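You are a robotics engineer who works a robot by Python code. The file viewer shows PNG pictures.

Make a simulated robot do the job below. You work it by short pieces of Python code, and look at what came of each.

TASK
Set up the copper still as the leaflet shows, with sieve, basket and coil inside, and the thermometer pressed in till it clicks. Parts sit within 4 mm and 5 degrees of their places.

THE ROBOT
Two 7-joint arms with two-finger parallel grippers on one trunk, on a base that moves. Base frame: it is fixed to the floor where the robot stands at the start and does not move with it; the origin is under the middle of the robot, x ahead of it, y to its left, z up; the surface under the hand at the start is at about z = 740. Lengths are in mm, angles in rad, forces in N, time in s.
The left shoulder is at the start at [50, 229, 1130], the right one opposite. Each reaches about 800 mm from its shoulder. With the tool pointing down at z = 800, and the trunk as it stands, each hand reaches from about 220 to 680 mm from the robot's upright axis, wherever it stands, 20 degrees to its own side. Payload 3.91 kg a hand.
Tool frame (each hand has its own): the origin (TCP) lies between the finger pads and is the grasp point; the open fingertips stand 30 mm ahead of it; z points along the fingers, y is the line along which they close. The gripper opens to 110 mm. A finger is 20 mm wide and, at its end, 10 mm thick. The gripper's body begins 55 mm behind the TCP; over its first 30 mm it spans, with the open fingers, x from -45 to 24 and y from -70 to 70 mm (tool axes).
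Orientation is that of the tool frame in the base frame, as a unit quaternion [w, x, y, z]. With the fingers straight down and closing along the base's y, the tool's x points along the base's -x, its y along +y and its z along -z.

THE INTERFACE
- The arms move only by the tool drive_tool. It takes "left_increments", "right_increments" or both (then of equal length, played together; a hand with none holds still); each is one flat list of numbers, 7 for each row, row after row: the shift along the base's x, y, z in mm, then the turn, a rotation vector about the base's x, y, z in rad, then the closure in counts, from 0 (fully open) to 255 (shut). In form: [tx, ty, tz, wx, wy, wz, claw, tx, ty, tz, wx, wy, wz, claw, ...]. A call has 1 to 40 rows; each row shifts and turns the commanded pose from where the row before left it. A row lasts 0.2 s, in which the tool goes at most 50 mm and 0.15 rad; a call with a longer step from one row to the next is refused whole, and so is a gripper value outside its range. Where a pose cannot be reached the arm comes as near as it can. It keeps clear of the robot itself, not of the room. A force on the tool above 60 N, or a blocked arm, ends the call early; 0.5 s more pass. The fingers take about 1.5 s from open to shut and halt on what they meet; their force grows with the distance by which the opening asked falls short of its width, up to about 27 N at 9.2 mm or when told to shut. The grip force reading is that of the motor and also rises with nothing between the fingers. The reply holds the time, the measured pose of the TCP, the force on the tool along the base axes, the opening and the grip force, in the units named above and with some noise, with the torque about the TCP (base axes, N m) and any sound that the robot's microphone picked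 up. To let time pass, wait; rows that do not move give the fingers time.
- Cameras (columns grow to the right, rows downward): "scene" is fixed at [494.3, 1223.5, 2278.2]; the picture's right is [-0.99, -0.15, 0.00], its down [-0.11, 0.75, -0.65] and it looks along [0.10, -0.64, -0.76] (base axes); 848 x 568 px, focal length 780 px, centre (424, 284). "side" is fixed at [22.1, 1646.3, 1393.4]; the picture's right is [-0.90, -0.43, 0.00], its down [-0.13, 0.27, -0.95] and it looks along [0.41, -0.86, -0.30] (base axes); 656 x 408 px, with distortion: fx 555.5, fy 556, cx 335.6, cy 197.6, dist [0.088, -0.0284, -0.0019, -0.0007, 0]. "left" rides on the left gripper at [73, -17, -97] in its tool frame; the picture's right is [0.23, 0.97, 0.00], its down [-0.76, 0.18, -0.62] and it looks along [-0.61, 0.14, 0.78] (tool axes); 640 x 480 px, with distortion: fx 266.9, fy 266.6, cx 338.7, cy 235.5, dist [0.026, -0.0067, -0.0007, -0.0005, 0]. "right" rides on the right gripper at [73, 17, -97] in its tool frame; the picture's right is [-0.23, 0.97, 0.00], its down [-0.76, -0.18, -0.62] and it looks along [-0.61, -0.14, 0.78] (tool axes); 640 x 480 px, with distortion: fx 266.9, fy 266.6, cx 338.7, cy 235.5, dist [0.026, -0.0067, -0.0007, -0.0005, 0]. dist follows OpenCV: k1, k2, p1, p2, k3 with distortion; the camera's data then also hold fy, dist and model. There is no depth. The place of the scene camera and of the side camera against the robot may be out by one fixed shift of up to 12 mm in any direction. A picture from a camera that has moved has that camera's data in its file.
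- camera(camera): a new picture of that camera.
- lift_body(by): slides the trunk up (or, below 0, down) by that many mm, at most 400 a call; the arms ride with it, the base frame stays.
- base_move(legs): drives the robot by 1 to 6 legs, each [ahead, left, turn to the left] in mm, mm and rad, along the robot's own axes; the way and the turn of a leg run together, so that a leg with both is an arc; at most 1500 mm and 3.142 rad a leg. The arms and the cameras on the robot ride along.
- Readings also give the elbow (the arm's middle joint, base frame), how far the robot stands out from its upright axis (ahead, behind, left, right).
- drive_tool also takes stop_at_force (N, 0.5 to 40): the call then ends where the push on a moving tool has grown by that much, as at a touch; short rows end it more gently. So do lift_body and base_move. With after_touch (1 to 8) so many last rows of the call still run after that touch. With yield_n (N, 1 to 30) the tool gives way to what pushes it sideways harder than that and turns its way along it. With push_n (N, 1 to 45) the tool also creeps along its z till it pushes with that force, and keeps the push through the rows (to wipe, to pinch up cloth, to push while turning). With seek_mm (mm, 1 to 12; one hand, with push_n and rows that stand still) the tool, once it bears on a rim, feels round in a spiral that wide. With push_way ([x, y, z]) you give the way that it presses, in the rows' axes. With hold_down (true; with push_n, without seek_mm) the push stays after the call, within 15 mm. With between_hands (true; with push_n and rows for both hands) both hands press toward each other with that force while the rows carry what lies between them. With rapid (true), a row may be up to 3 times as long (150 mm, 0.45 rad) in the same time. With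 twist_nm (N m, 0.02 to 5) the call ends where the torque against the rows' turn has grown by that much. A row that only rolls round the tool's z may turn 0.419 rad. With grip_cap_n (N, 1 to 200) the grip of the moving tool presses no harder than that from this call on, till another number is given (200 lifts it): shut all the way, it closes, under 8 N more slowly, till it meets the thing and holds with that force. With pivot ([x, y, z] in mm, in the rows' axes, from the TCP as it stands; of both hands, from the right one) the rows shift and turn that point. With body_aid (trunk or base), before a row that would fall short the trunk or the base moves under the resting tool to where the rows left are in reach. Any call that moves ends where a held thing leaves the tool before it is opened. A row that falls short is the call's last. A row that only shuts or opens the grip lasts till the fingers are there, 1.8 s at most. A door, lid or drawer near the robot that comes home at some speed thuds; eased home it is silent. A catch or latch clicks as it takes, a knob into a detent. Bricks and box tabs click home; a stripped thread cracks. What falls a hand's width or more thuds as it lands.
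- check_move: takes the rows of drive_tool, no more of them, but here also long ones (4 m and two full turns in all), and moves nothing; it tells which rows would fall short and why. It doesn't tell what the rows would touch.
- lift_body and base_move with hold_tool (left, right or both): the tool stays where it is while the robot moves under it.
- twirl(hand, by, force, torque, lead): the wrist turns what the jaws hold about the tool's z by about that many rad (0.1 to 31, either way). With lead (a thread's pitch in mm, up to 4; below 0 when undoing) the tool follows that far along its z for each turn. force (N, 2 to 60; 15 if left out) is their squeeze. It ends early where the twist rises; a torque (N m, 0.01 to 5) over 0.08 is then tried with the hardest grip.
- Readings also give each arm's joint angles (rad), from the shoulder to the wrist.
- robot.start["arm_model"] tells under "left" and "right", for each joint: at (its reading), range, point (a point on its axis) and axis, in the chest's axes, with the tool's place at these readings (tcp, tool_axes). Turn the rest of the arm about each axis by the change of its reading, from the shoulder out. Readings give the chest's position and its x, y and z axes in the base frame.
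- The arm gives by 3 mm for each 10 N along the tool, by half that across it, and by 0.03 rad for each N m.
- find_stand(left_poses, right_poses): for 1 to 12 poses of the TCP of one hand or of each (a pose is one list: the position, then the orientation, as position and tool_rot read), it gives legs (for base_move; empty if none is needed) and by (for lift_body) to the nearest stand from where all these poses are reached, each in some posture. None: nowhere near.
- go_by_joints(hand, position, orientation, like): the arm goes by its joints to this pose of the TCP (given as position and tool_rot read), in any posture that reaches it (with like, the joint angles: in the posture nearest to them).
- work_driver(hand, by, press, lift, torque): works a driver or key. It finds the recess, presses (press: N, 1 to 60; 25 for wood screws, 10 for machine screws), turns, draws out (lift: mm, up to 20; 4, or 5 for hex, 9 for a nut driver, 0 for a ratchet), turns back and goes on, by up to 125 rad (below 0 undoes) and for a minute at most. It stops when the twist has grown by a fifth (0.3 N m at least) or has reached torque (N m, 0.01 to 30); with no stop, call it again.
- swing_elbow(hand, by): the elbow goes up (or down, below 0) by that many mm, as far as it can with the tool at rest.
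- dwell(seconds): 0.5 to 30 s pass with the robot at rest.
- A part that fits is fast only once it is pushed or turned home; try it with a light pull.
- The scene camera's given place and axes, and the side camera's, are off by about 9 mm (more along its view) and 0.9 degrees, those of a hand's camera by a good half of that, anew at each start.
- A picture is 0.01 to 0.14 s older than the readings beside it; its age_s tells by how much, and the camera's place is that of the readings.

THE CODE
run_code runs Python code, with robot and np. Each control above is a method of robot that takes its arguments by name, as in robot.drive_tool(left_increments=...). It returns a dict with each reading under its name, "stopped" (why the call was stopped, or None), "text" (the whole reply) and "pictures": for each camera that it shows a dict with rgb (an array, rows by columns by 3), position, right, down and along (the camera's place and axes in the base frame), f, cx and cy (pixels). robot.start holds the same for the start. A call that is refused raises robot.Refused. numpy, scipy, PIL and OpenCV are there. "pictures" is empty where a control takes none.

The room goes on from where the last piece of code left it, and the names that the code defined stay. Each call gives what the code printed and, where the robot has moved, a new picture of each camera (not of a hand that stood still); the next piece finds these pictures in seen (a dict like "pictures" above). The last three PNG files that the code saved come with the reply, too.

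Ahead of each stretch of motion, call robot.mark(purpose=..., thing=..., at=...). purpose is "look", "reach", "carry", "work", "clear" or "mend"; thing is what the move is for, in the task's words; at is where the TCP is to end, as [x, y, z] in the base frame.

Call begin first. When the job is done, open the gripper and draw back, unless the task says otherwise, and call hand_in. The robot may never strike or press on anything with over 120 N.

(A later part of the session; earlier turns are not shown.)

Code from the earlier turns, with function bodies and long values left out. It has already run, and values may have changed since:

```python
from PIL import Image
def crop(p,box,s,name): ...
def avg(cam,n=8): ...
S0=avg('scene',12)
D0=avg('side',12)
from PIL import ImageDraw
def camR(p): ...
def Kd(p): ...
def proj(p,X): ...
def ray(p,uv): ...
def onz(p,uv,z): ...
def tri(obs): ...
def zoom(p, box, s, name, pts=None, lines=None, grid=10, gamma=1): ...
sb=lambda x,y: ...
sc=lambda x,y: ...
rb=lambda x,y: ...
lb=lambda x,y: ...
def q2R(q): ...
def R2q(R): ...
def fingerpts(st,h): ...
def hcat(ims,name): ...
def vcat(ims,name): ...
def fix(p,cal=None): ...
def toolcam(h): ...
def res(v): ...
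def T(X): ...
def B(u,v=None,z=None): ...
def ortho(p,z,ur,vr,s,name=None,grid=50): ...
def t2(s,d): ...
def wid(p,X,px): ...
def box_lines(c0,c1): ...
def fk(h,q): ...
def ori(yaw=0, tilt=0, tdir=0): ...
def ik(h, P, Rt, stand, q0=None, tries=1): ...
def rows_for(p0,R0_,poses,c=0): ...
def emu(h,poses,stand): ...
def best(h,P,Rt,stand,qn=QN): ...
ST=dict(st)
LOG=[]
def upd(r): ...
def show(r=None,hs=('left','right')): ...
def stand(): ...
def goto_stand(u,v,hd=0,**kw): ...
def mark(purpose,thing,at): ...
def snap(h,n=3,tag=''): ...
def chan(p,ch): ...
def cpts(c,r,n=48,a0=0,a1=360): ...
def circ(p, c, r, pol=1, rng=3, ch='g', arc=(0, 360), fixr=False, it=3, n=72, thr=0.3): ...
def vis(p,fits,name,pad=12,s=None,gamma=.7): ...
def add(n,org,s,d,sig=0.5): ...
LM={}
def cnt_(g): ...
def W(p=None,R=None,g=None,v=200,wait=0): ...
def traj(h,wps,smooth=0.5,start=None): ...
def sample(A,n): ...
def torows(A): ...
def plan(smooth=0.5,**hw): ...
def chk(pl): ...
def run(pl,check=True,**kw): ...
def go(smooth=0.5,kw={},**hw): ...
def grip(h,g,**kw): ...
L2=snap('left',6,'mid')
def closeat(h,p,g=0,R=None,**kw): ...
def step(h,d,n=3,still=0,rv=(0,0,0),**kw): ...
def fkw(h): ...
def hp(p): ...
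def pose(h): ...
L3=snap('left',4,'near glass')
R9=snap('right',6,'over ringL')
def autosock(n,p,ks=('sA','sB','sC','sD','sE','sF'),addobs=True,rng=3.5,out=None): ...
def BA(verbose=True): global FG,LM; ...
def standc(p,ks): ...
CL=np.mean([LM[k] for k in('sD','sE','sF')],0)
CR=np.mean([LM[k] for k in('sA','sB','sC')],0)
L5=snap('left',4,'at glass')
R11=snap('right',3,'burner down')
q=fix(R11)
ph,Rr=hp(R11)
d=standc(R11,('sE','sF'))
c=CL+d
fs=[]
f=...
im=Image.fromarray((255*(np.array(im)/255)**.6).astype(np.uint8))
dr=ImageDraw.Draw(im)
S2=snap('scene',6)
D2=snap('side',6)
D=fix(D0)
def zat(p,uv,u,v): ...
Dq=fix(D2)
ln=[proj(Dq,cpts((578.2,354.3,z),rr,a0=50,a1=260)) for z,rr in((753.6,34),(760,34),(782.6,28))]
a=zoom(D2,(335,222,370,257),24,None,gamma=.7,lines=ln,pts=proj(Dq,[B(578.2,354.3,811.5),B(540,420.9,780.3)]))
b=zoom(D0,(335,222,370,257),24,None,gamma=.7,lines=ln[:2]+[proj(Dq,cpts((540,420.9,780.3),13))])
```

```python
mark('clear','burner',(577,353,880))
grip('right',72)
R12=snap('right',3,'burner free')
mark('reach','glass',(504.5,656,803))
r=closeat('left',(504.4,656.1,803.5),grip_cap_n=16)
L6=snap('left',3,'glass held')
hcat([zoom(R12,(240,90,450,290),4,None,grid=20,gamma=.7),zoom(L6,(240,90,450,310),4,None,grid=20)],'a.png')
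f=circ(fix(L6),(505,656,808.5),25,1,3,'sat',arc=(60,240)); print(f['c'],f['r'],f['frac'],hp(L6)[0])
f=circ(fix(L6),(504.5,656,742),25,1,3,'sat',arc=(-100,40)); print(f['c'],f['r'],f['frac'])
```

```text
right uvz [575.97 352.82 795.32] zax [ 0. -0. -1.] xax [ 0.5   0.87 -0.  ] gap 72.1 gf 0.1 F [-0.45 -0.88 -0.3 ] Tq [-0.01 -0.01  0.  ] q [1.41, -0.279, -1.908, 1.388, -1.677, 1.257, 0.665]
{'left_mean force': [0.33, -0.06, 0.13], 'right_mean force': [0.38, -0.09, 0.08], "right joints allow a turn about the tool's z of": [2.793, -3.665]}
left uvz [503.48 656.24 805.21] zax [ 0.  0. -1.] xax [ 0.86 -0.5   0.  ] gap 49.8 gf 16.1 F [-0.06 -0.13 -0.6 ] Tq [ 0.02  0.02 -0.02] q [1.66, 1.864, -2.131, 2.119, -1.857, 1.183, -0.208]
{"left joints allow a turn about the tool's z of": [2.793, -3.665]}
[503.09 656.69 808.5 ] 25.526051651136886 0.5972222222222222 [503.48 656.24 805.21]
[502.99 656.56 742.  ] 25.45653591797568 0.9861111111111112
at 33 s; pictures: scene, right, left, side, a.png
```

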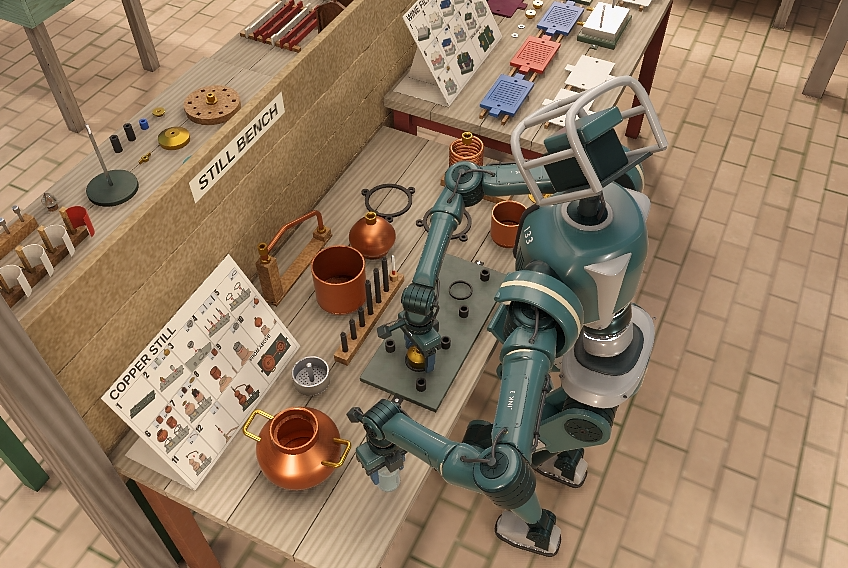

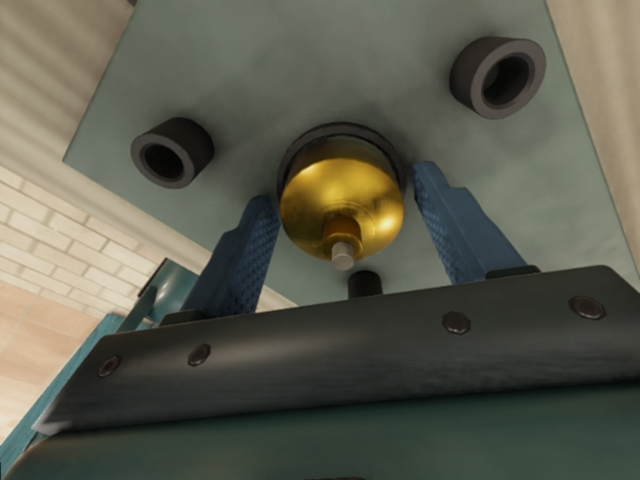

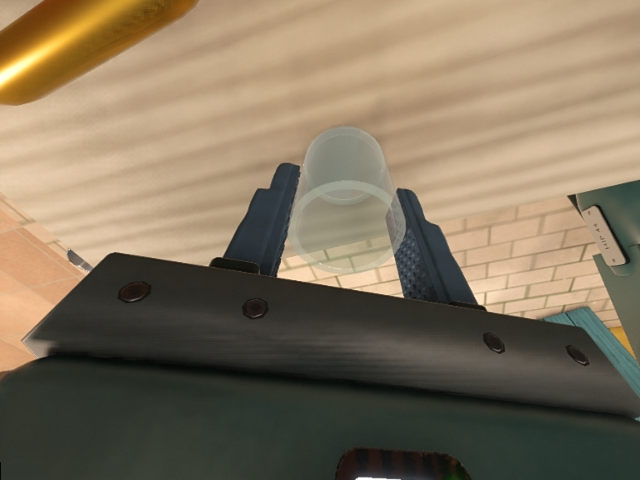

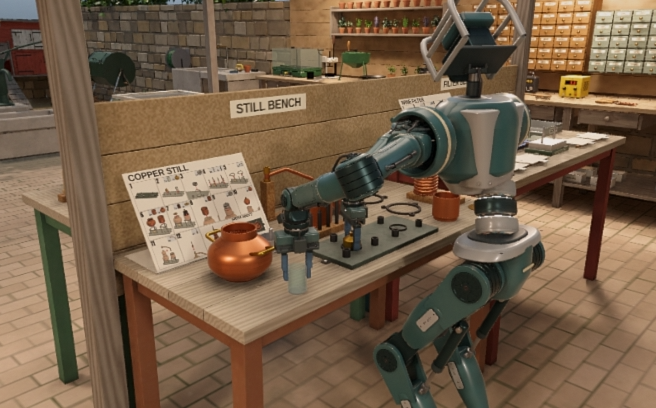

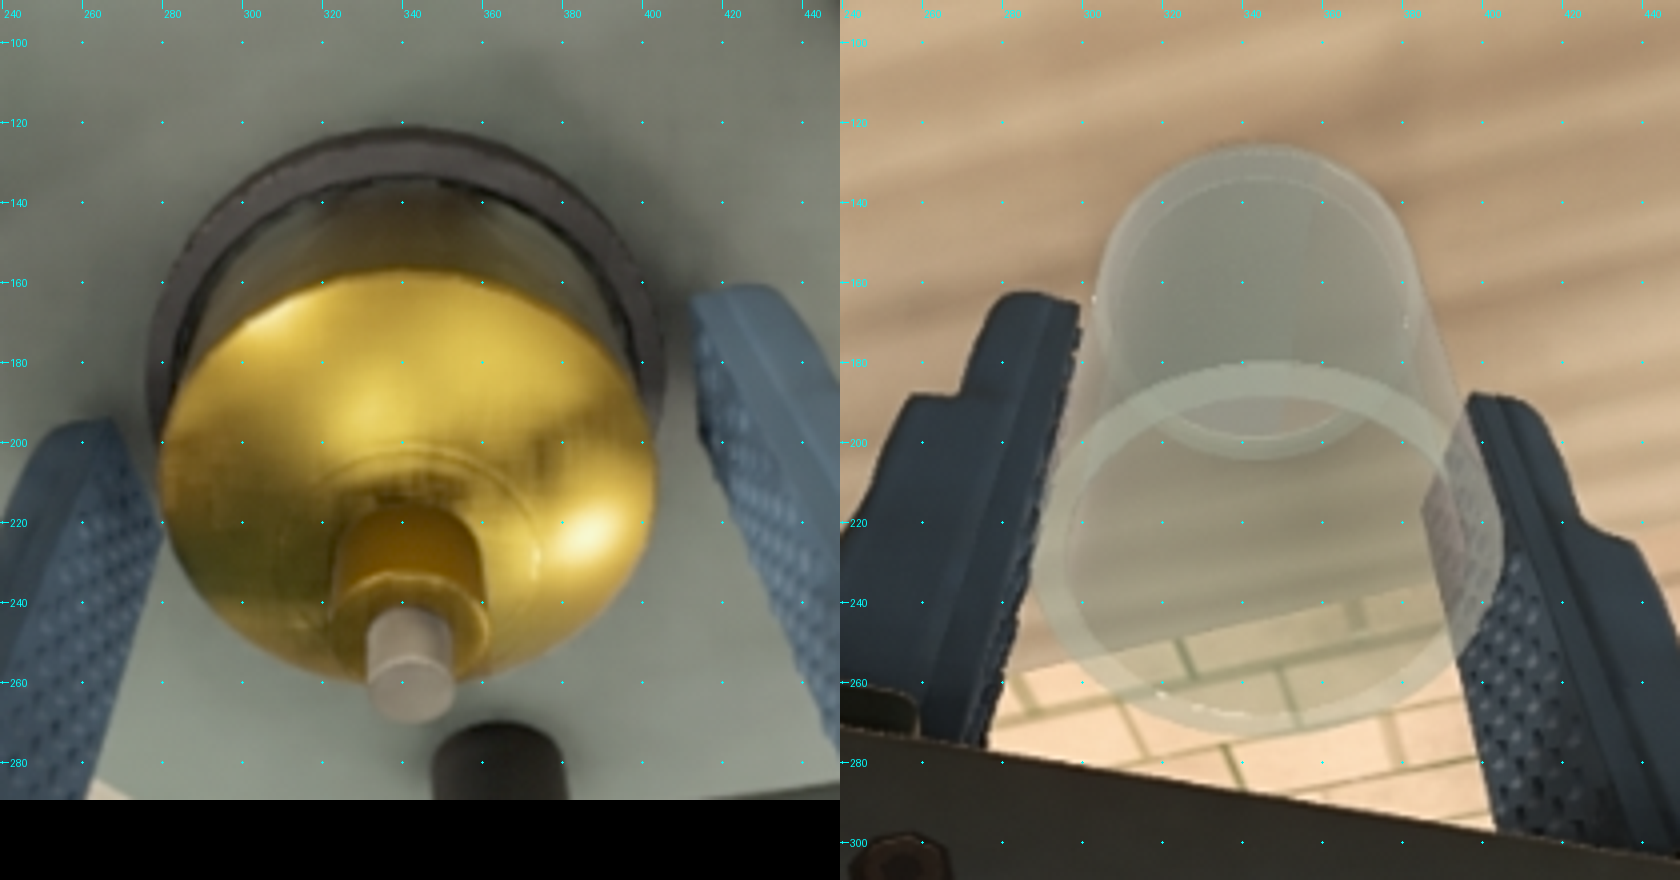

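```python
mark('carry','glass',(578,114.7,818))
pl=plan(0.6,right=[W((577,353,850),v=110),W((600,100,900),ori(-85)),W((637,-240,890),ori(-25),84),W((637,-295,860),v=120)],
  left=[W((503.5,656.2,830),v=60),W((520,630,890),v=120),W((578,400,895),ori(135),v=150),W((578,150,880),ori(120),v=150),W((578,114.7,850),v=80)])
r=run(pl)
L7=snap('left',5,'glass over ring'); R13=snap('right',5,'over funnel')
```

```text
check(28 rows): every row is in reach
right uvz [ 638.46 -295.69  859.8 ] zax [ 0.  0. -1.] xax [-0.91  0.42 -0.  ] gap 83.5 gf 0.0 F [-0.07 -0.76 -1.1 ] Tq [ 0.    0.   -0.01] q [1.658, 1.496, -1.934, 1.726, -1.607, 1.295, -2.47]
left uvz [577.73 115.23 850.2 ] zax [ 0. -0. -1.] xax [ 0.5  -0.86  0.  ] gap 49.5 gf 15.8 F [-0.09  0.29 -0.6 ] Tq [-0.04 -0.01 -0.01] q [1.517, 0.005, -1.82, 1.766, -1.679, 1.335, 0.735]
{"left joints allow a turn about the tool's z of": [3.665, -2.269], "right joints allow a turn about the tool's z of": [5.411, -0.524]}
at 39 s; pictures: scene, right, left, side
```

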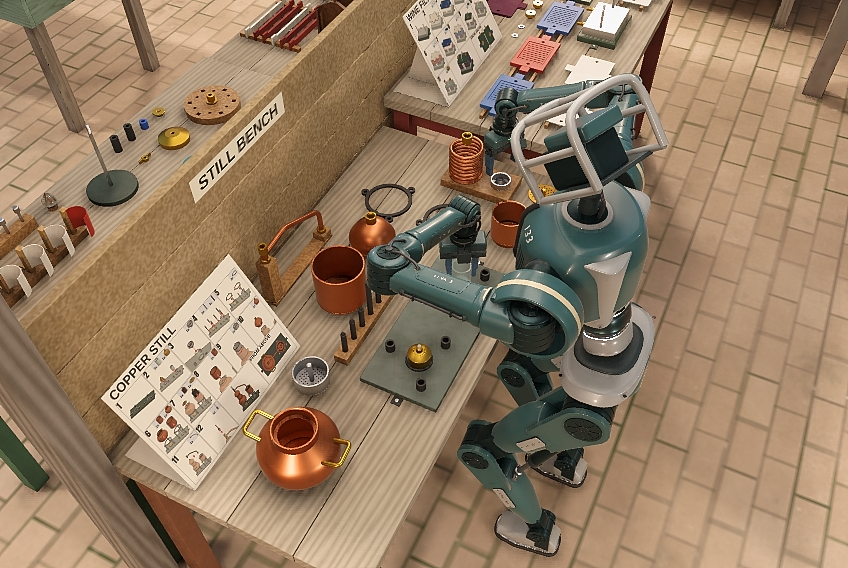

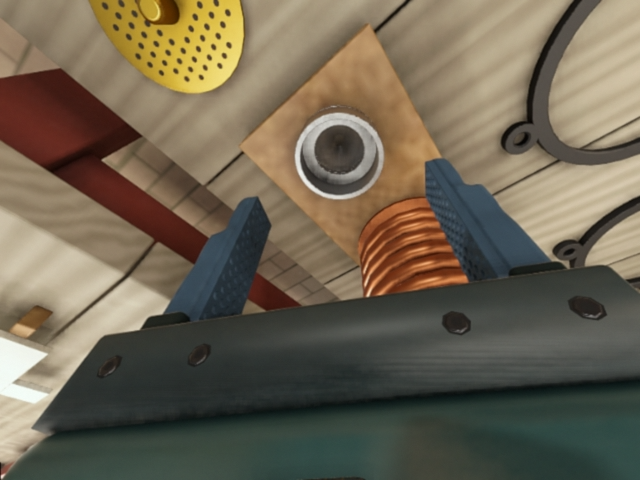

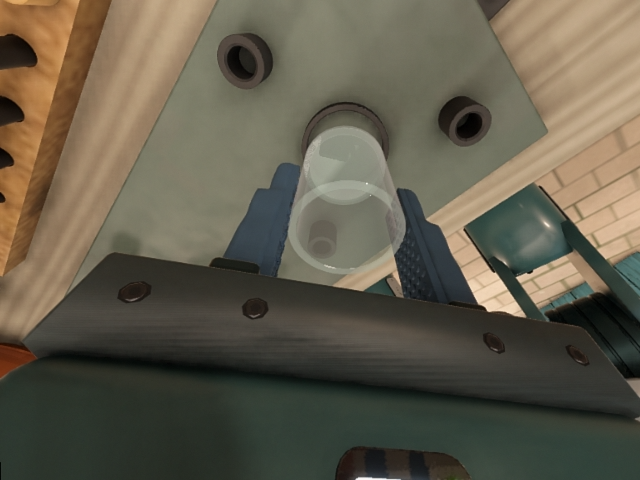

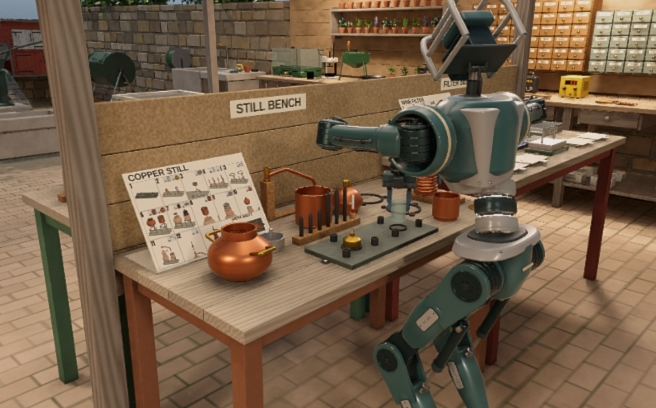

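```python
d=standc(L7,('sA','sB')); q=fix(L7); ph,Rr=hp(L7); c=CR+d; print('hand',ph,'ring',c)
ims=[]
for k in('sA','sB'):
    cc=LM[k]+d; a=np.degrees(np.arctan2(*(T(q['position'])-cc)[1::-1]))
    for z in (779.5,781): 
        f=circ(q,(cc[0],cc[1],z),13,1,2,'g',arc=(a+110,a+250)); print(k,'top',z,f['c']-[cc[0],cc[1],0],f['r'])
    for z in (753,755,757):
        f=circ(q,(cc[0],cc[1],z),13,1,2,'g',arc=(a-60,a+60),fixr=True); print(k,'bot',z,f['c']-[cc[0],cc[1],0],f['r'])
f=circ(q,ph+[0,0,-63],25.3,1,2,'g',arc=(-120,0),fixr=True); print('glass foot',f['c']-ph,f['frac'])
f=circ(q,ph+[0,0,3.5],25.3,-1,2,'g'); print('glass rim',f['c']-ph,f['r'],f['frac'])
zoom(L7,(210,20,500,290),5,'a.png',grid=20,gamma=.8,lines=[proj(q,cpts((c[0],c[1],761),r_)) for r_ in(26.5,31)]+[proj(q,cpts(ph+[-.4,.3,z],25.3)) for z in(-63,3.5)])
f=circ(fix(R13),LM['funnel'],29,-1,3,'g'); print('funnel',f['c'],f['r'],f['frac'],hp(R13)[0]); fu=f['c']
zoom(R13,(280,90,400,215),8,'b.png',lines=[proj(fix(R13),cpts(fu+[0,0,z],f['r'])) for z in(0,-20)])
```

```text
sA [-0.75 -0.58] 7.24
  sB [ 0.34 -0.39] 7.19
hand [577.73 115.23 850.2 ] ring [577.86 114.26 779.38]
sA top 779.5 [ -0.28   0.3  779.5 ] 11.90228317111561
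sA top 781 [ -0.53  -0.14 781.  ] 11.811324119609678
sA bot 753 [  0.65   1.91 753.  ] 13
sA bot 755 [  0.44   1.54 755.  ] 13
sA bot 757 [  0.22   1.17 757.  ] 13
sB top 779.5 [  0.14   0.04 779.5 ] 12.11893920357874
sB top 781 [  0.93   0.2  781.  ] 12.0087699474807
sB bot 753 [ -2.62  -0.57 753.  ] 13
sB bot 755 [ -1.82  -0.39 755.  ] 13
sB bot 757 [ -1.03  -0.23 757.  ] 13
glass foot [ -1.22   1.75 -63.  ] 0.6527777777777778
glass rim [-0.73  0.86  3.5 ] 25.470019918369225 0.7916666666666666
funnel [ 637.36 -295.99  785.  ] 28.768364088743425 1.0 [ 638.46 -295.69  859.8 ]
at 39 s; pictures: a.png, b.png
```

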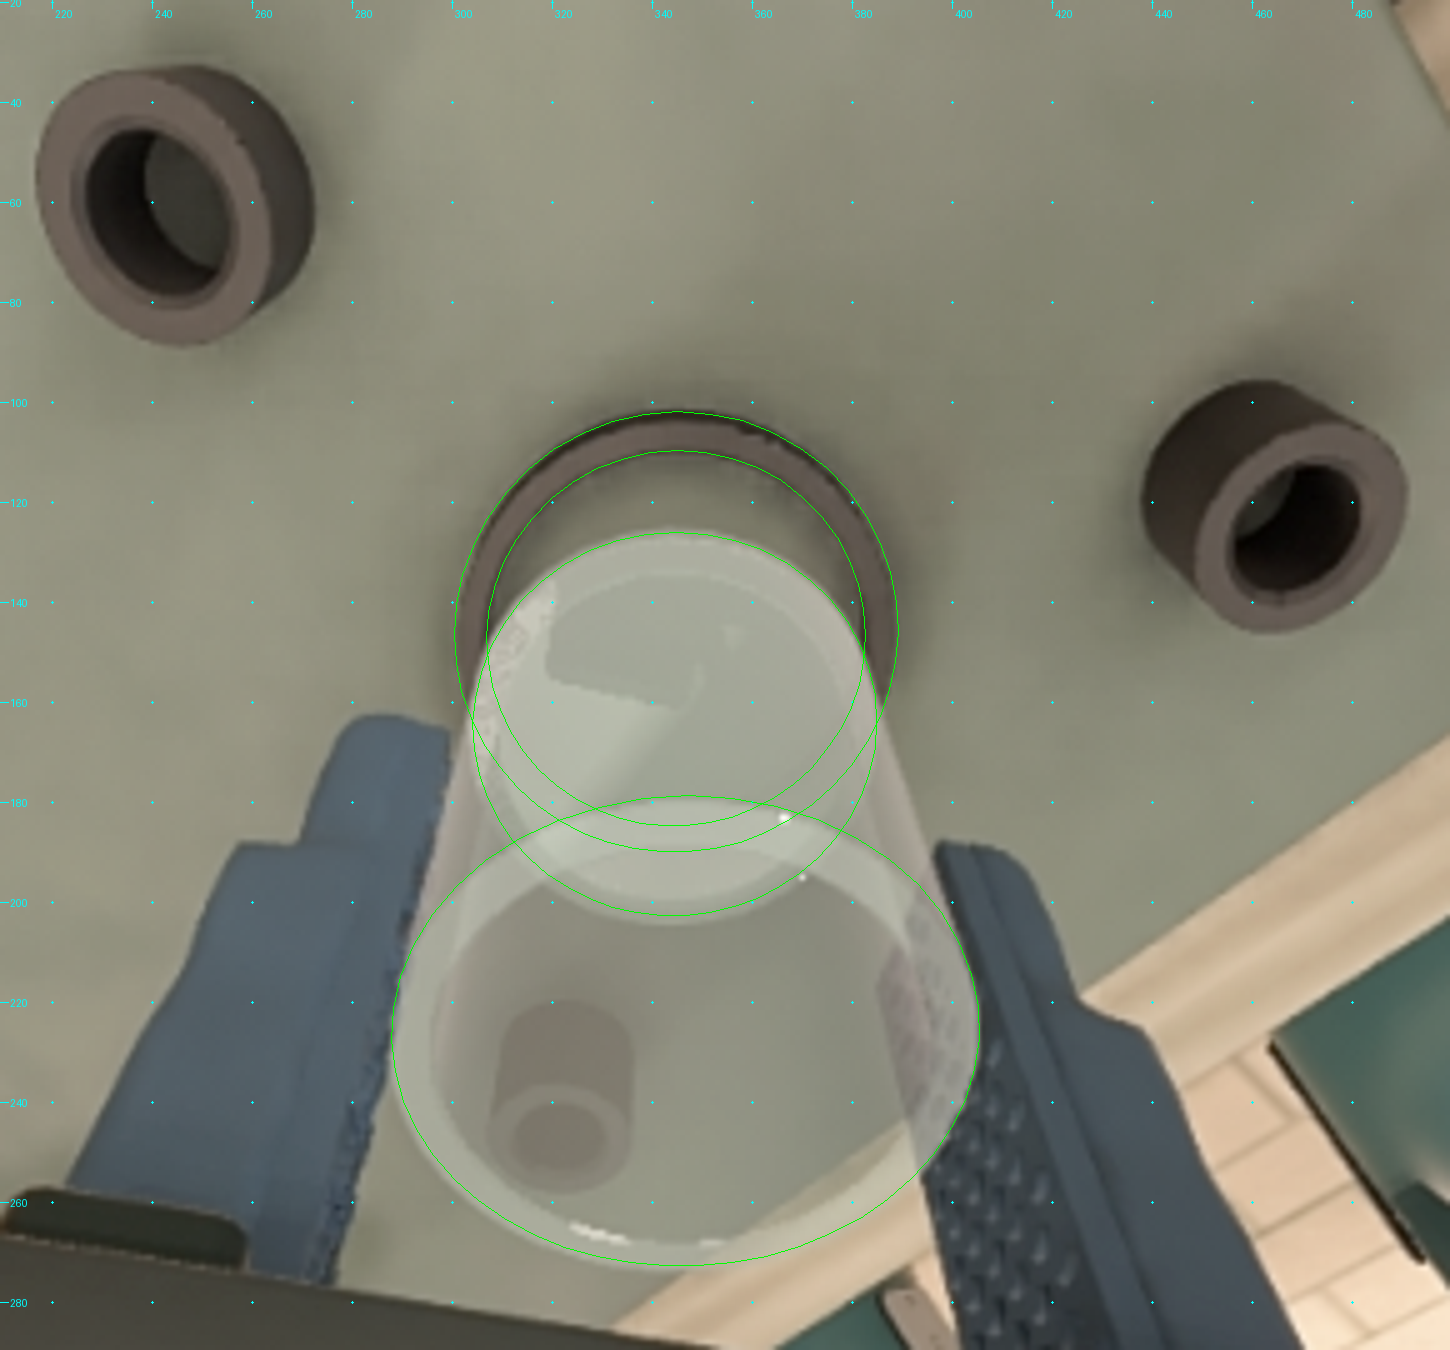

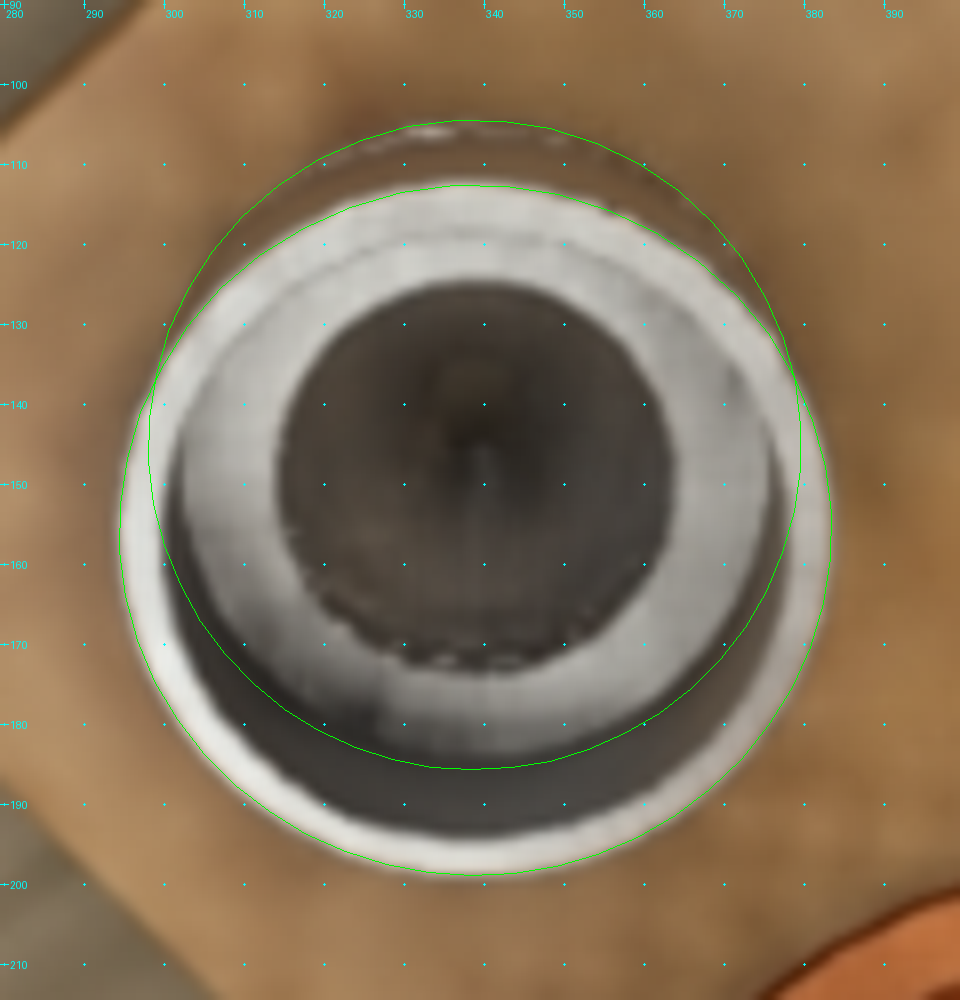

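```python
r=go(left=[W((578.6,113.4,828),ori(120),v=50)],right=[W((637.4,-296,800),ori(-25),78,v=90)])
L8=snap('left',4,'glass low'); R14=snap('right',4,'at funnel')
d=standc(L8,('sA','sB')); q=fix(L8); ph,Rr=hp(L8); c=CR+d; print('hand',ph,'ring',c)
a=zoom(L8,(280,90,420,220),7,None,grid=20,gamma=.8,lines=[proj(q,cpts((c[0],c[1],762),r_)) for r_ in(26.3,30)]+[proj(q,cpts(ph+[-.7,.9,z],25.3)) for z in(-62,)])
f=circ(fix(R14),fu,29,-1,3,'g'); print('funnel',f['c'],f['r'],f['frac'],hp(R14)[0]); fu2=f['c']
b=zoom(R14,(240,120,450,280),4,None,lines=[proj(fix(R14),cpts(fu2+[0,0,z],f['r'])) for z in(0,-18)],grid=20,gamma=.7)
hcat([a,b],'a.png')
```

```text
check(6 rows): every row is in reach
left uvz [579.01 113.59 827.78] zax [-0.01  0.   -1.  ] xax [ 0.5  -0.86 -0.  ] gap 49.5 gf 15.7 F [-0.16  0.16 -1.  ] Tq [ 0.    0.   -0.01] q [1.477, -0.009, -1.854, 1.724, -1.707, 1.309, 0.717]
right uvz [ 637.18 -295.34  797.86] zax [-0.  0. -1.] xax [-0.91  0.42  0.  ] gap 78.2 gf 0.1 F [ 0.32 -0.    0.1 ] Tq [ 0.01 -0.03  0.  ] q [1.522, 1.428, -1.99, 1.653, -1.618, 1.107, -2.466]
{"left joints allow a turn about the tool's z of": [3.665, -2.269], "right joints allow a turn about the tool's z of": [5.411, -0.524]}
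  sA [-1.1  -0.38] 7.24
  sB [ 0.29 -0.15] 7.15
hand [579.01 113.59 827.78] ring [577.65 114.49 779.38]
funnel [ 636.79 -295.29  785.  ] 28.478031967359293 1.0 [ 637.18 -295.34  797.86]
at 41 s; pictures: scene, right, left, side, a.png
```

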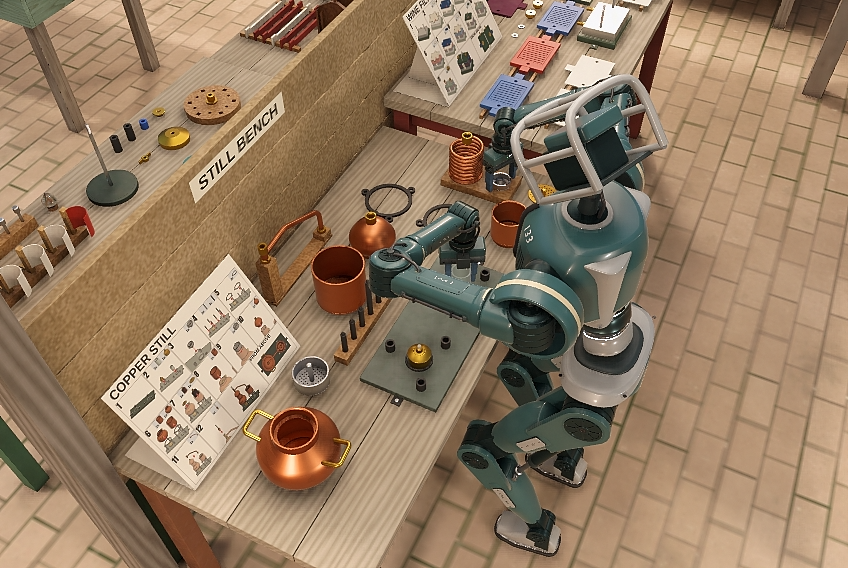

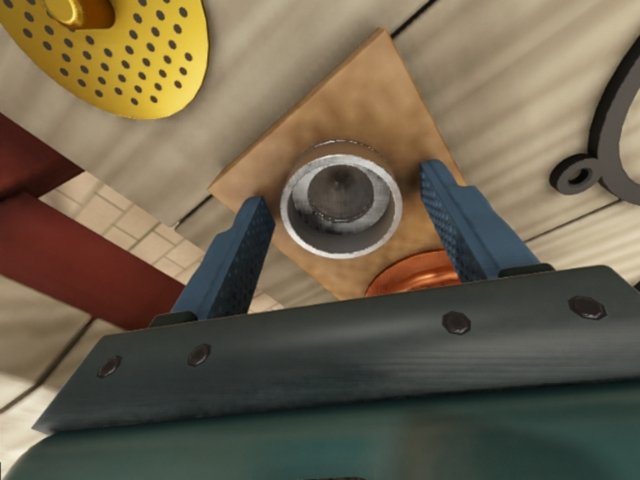

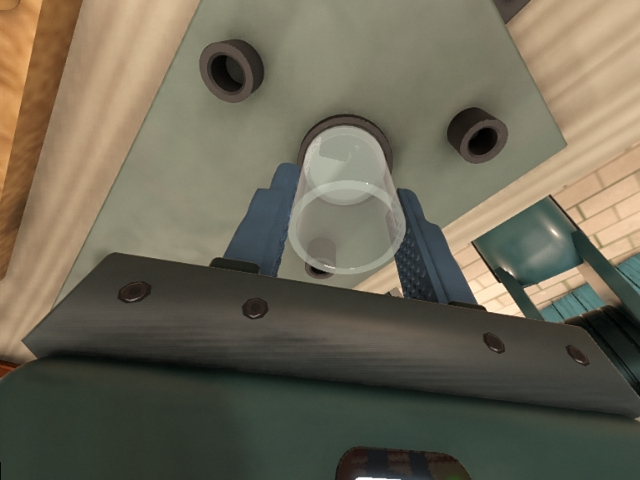

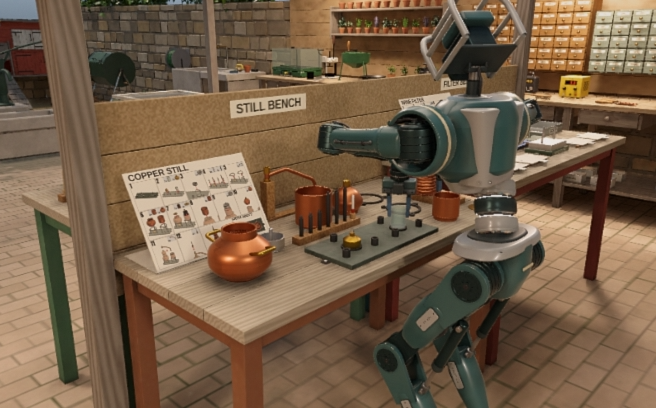

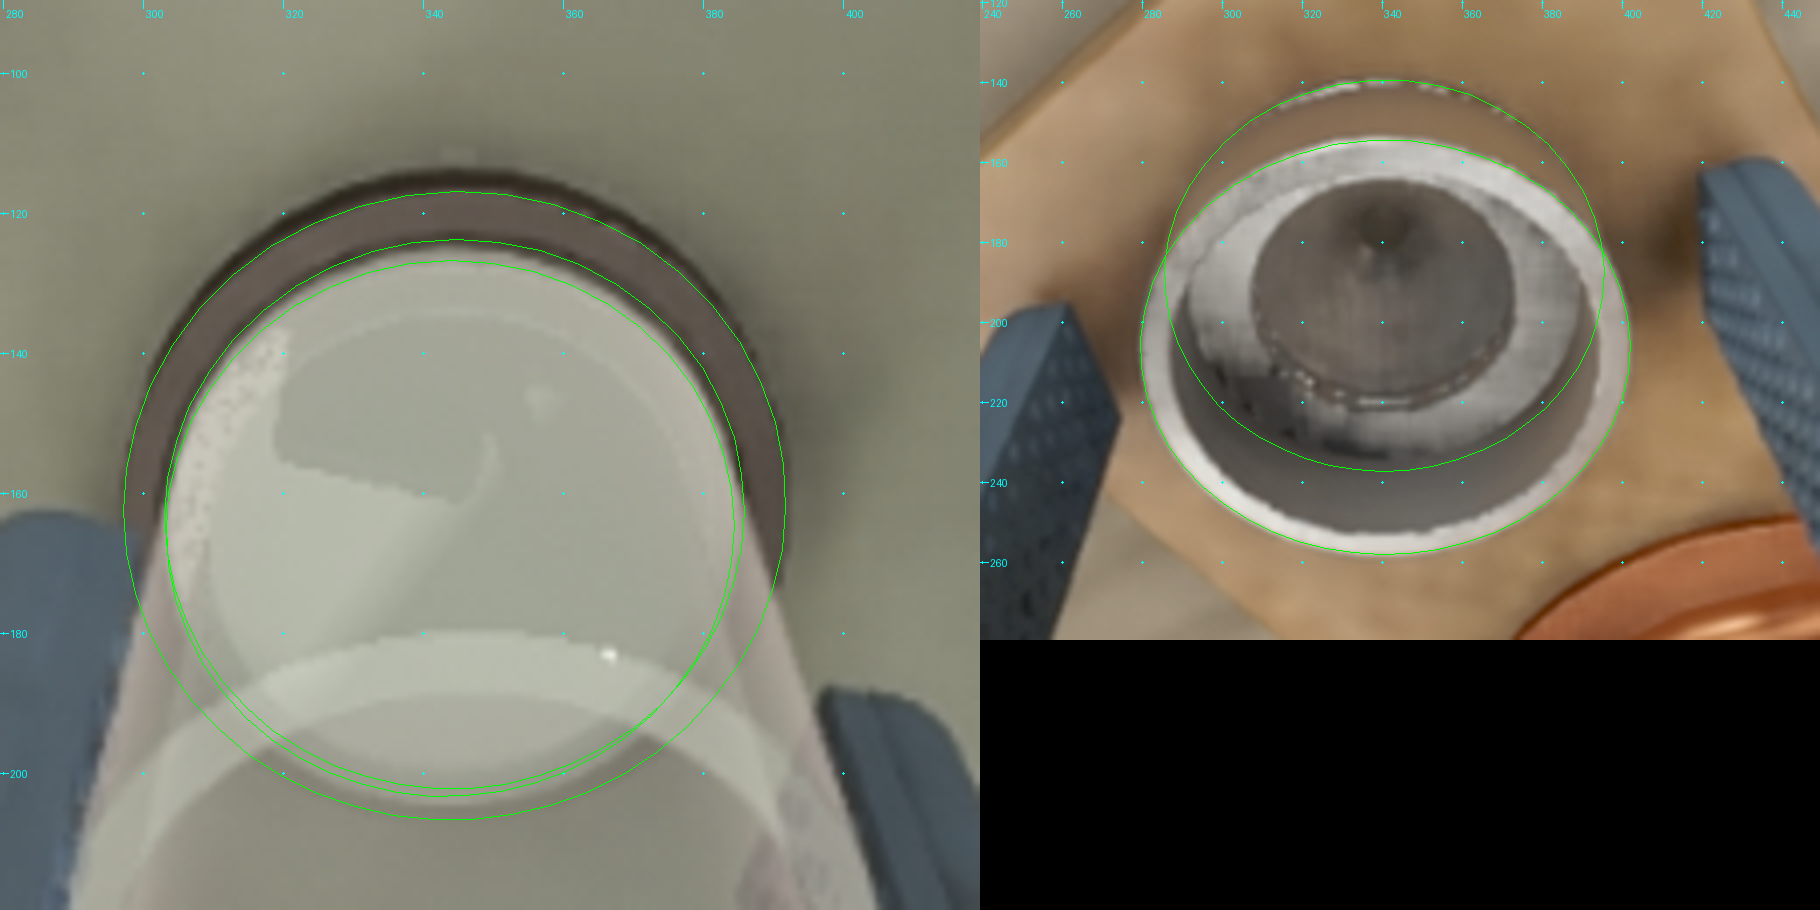

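```python
r=step('left',(-0.2,0.1,-13),5,stop_at_force=4)
L9=snap('left',3,'glass down'); zoom(L9,(280,90,420,220),7,'a.png',grid=20,gamma=.8)
def fkp(h,l=None):
    l=l or ST; p,Rr,_=fk(h,l[h+'_joint angles']); return T(np.array(l['chest axes']).T@p+l['chest position'])
print([fkp('left',l) for l in LOG[-4:]])
```

```text
STOPPED: stopped in row 5 (left hand): the force on the tool changed by as much as was asked; the commanded pose now lies on the row's line, as far along as the tool got
left uvz [578.73 114.2  821.58] zax [-0. -0. -1.] xax [ 0.5  -0.87 -0.  ] gap 49.5 gf 16.0 F [0.98 0.21 0.6 ] Tq [ 0.01 -0.02 -0.03] q [1.464, -0.012, -1.866, 1.716, -1.721, 1.299, 0.717]
{"left joints allow a turn about the tool's z of": [3.665, -2.618], 'stopped in row 5 (left hand)': "the force on the tool changed by as much as was asked; the commanded pose now lies on the row's line, as far along as the tool got"}
[array([504.92, 655.47, 805.63]), array([578.82, 114.65, 851.1 ]), array([580.76, 113.16, 828.87]), array([580.37, 113.3 , 821.54])]
at 42 s; pictures: scene, left, side, a.png
```

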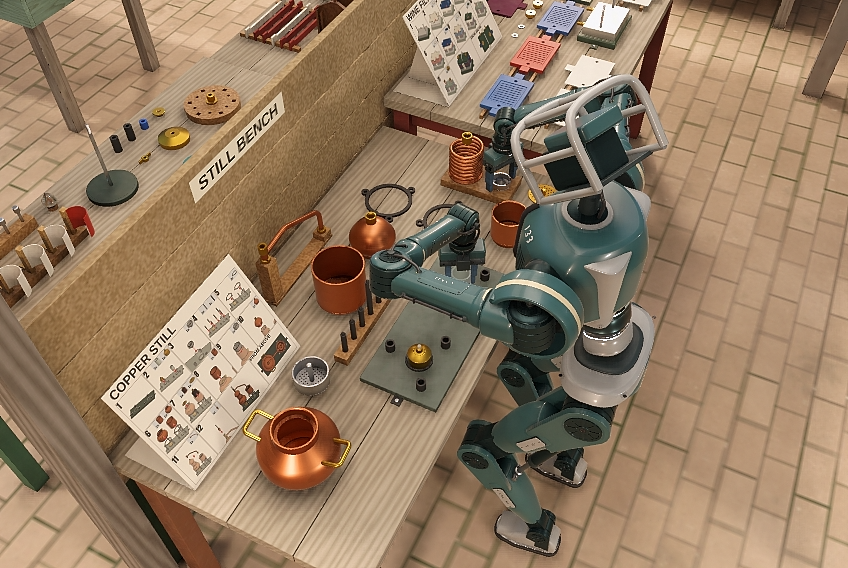

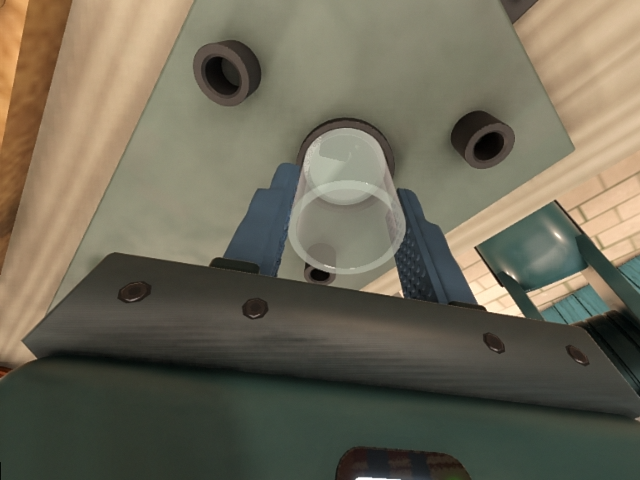

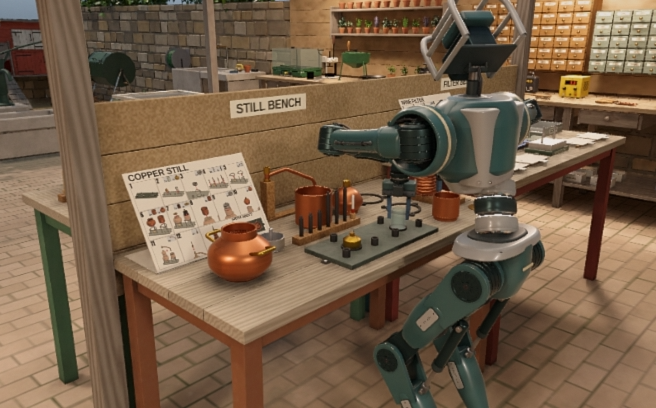

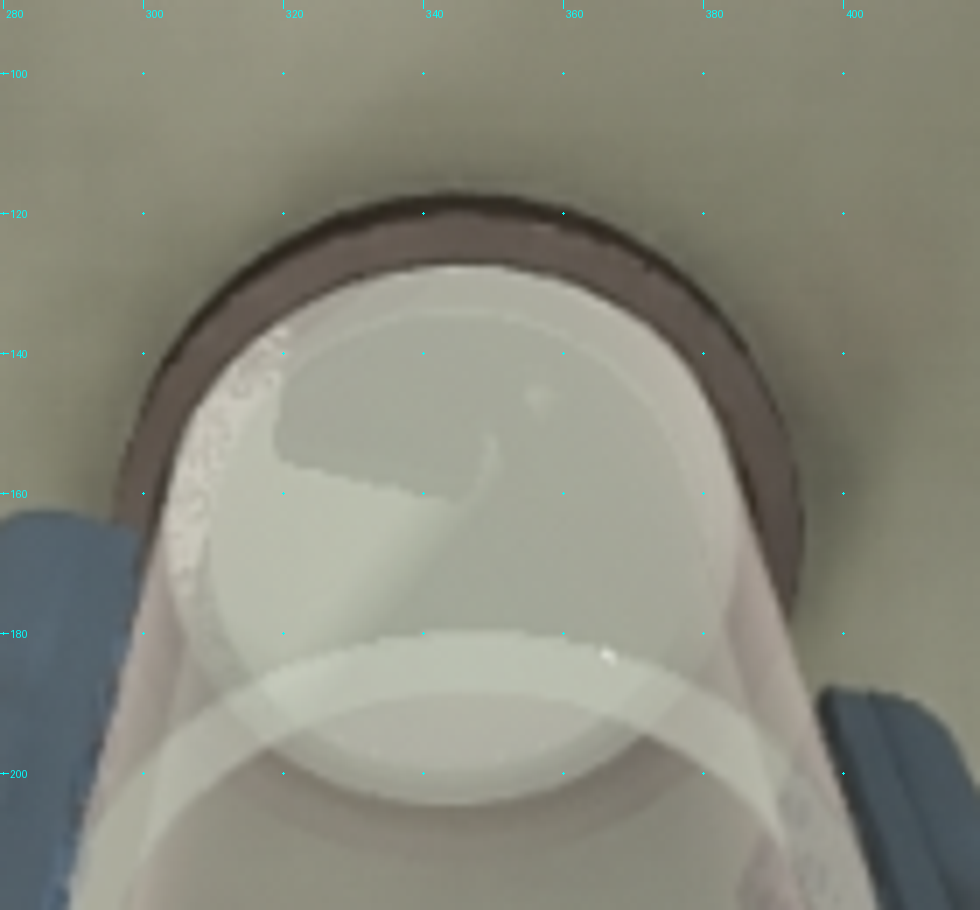

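```python
mark('clear','glass',(578.7,114,900))
grip('left',70)
mark('reach','funnel',(637,-295.3,798))
grip('right',0,grip_cap_n=18)
R15=snap('right',3,'funnel held')
mark('carry','funnel',(578,114.5,856))
pl=plan(0.6,left=[W((578.7,114.2,880),v=110),W((620,250,930),ori(105),50),W((746,411,915),ori(90),32),W((746,411,885),v=100)],
  right=[W((637.2,-295.3,815),v=40),W((637.2,-295.3,870),v=90),W((620,-220,915),ori(-40),v=140),W((580,70,920),ori(-90),v=150),W((578,114.5,905),v=80)])
r=run(pl)
R16=snap('right',5,'funnel over glass'); L10=snap('left',5,'over leg1')
```

```text
left uvz [578.78 114.34 821.49] zax [-0.  0. -1.] xax [ 0.5  -0.87 -0.  ] gap 69.6 gf 0.1 F [-0.35 -0.22  0.7 ] Tq [-0.02 -0.03  0.  ] q [1.464, -0.012, -1.866, 1.716, -1.721, 1.299, 0.717]
{'left_mean force': [0.13, 0.08, 0.0], 'right_mean force': [0.29, 0.21, -0.38], "left joints allow a turn about the tool's z of": [3.665, -2.618]}
right uvz [ 637.15 -295.4   798.31] zax [-0.  0. -1.] xax [-0.91  0.42  0.  ] gap 57.0 gf 15.7 F [ 0.28 -0.22  0.3 ] Tq [0.01 0.03 0.02] q [1.524, 1.428, -1.99, 1.655, -1.618, 1.107, -2.464]
{'left_mean force': [-0.08, 0.03, 0.05], 'right_mean force': [-0.16, 0.08, 0.15], "right joints allow a turn about the tool's z of": [5.411, -0.524]}
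check(25 rows): every row is in reach
left uvz [746.85 411.29 884.84] zax [-0.  0. -1.] xax [ 0. -1. -0.] gap 31.4 gf 0.1 F [-0.03  0.41 -0.8 ] Tq [0.01 0.03 0.01] q [1.581, 0.77, -1.778, 1.651, -1.58, 1.375, -0.689]
right uvz [577.   115.46 906.68] zax [ 0. -0. -1.] xax [-0.  1. -0.] gap 57.0 gf 15.9 F [ 0.95  0.62 -0.4 ] Tq [0.02 0.01 0.02] q [1.611, 0.552, -1.766, 2.211, -1.651, 1.412, 0.094]
{"left joints allow a turn about the tool's z of": [2.269, -3.665], "right joints allow a turn about the tool's z of": [2.967, -2.967]}
at 50 s; pictures: scene, right, left, side
```

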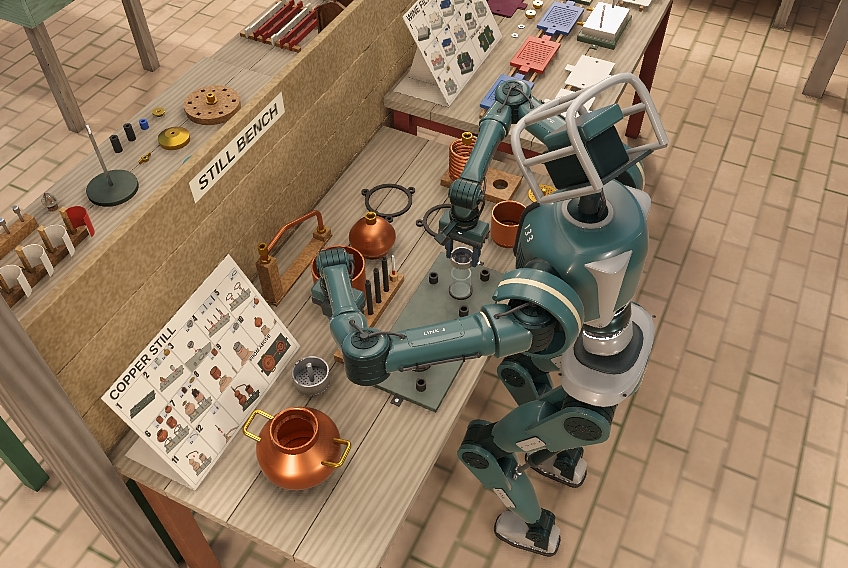

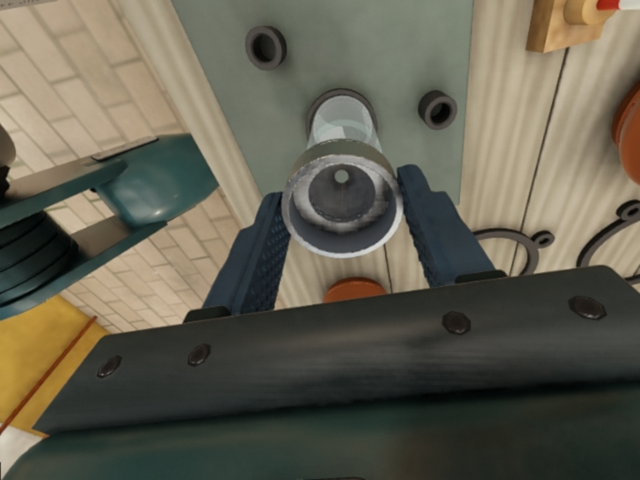

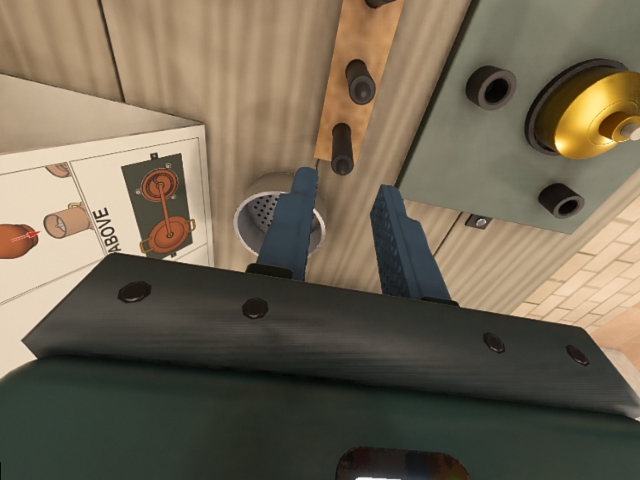

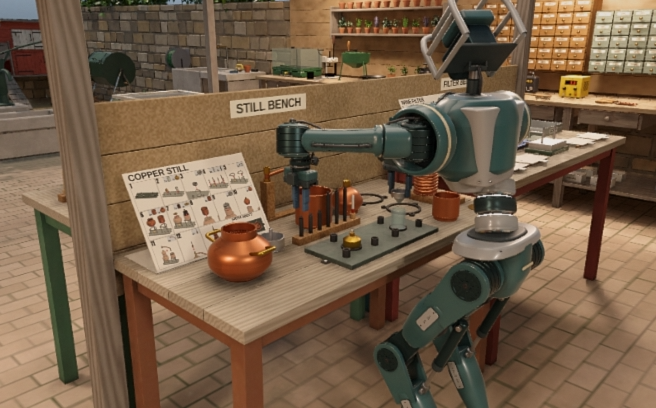

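```python
d=standc(R16,('sA','sC')); q=fix(R16); ph,Rr=hp(R16); c=CR+d; print('hand',ph,'ring',c)
f=circ(q,ph+[0,0,-14],28.7,-1,3,'g',arc=(200,340)); print('funnel rim',f['c']-ph,f['r'],f['frac'])
f=circ(q,ph+[0,0,-14],25.5,1,2,'g'); print('funnel rim in',f['c']-ph,f['r'],f['frac'])
a=zoom(R16,(270,80,420,270),6,None,grid=20,lines=[proj(q,cpts((c[0],c[1],z),25)) for z in(757,824)]+[proj(q,cpts(ph+[0,0,-14],28.7))])
b=zoom(L10,(0,110,230,290),4.5,None,grid=0).rotate(-90,expand=True)
hcat([a,b],'a.png')
hcat([zoom(L10,(315,40,395,190),7,None,grid=10,gamma=.7),zoom(L10,(450,40,640,230),5.5,None,grid=20,gamma=.8)],'b.png')
print(hp(L10)[0]); dL=standc(L10,('sE','sF'))
```

```text
sA [0.28 0.16] 7.15
  sC [0.56 0.05] 7.53
hand [577.   115.46 906.68] ring [578.48 114.85 779.38]
funnel rim [  0.33  -0.64 -14.  ] 28.319539679802396 1.0
funnel rim in [  0.39  -0.56 -14.  ] 25.257132819701354 0.7777777777777778
[746.85 411.29 884.84]
  sE [1.41 0.32] 7.1
  sF [ 2.08 -0.02] 6.87
at 50 s; pictures: a.png, b.png
```

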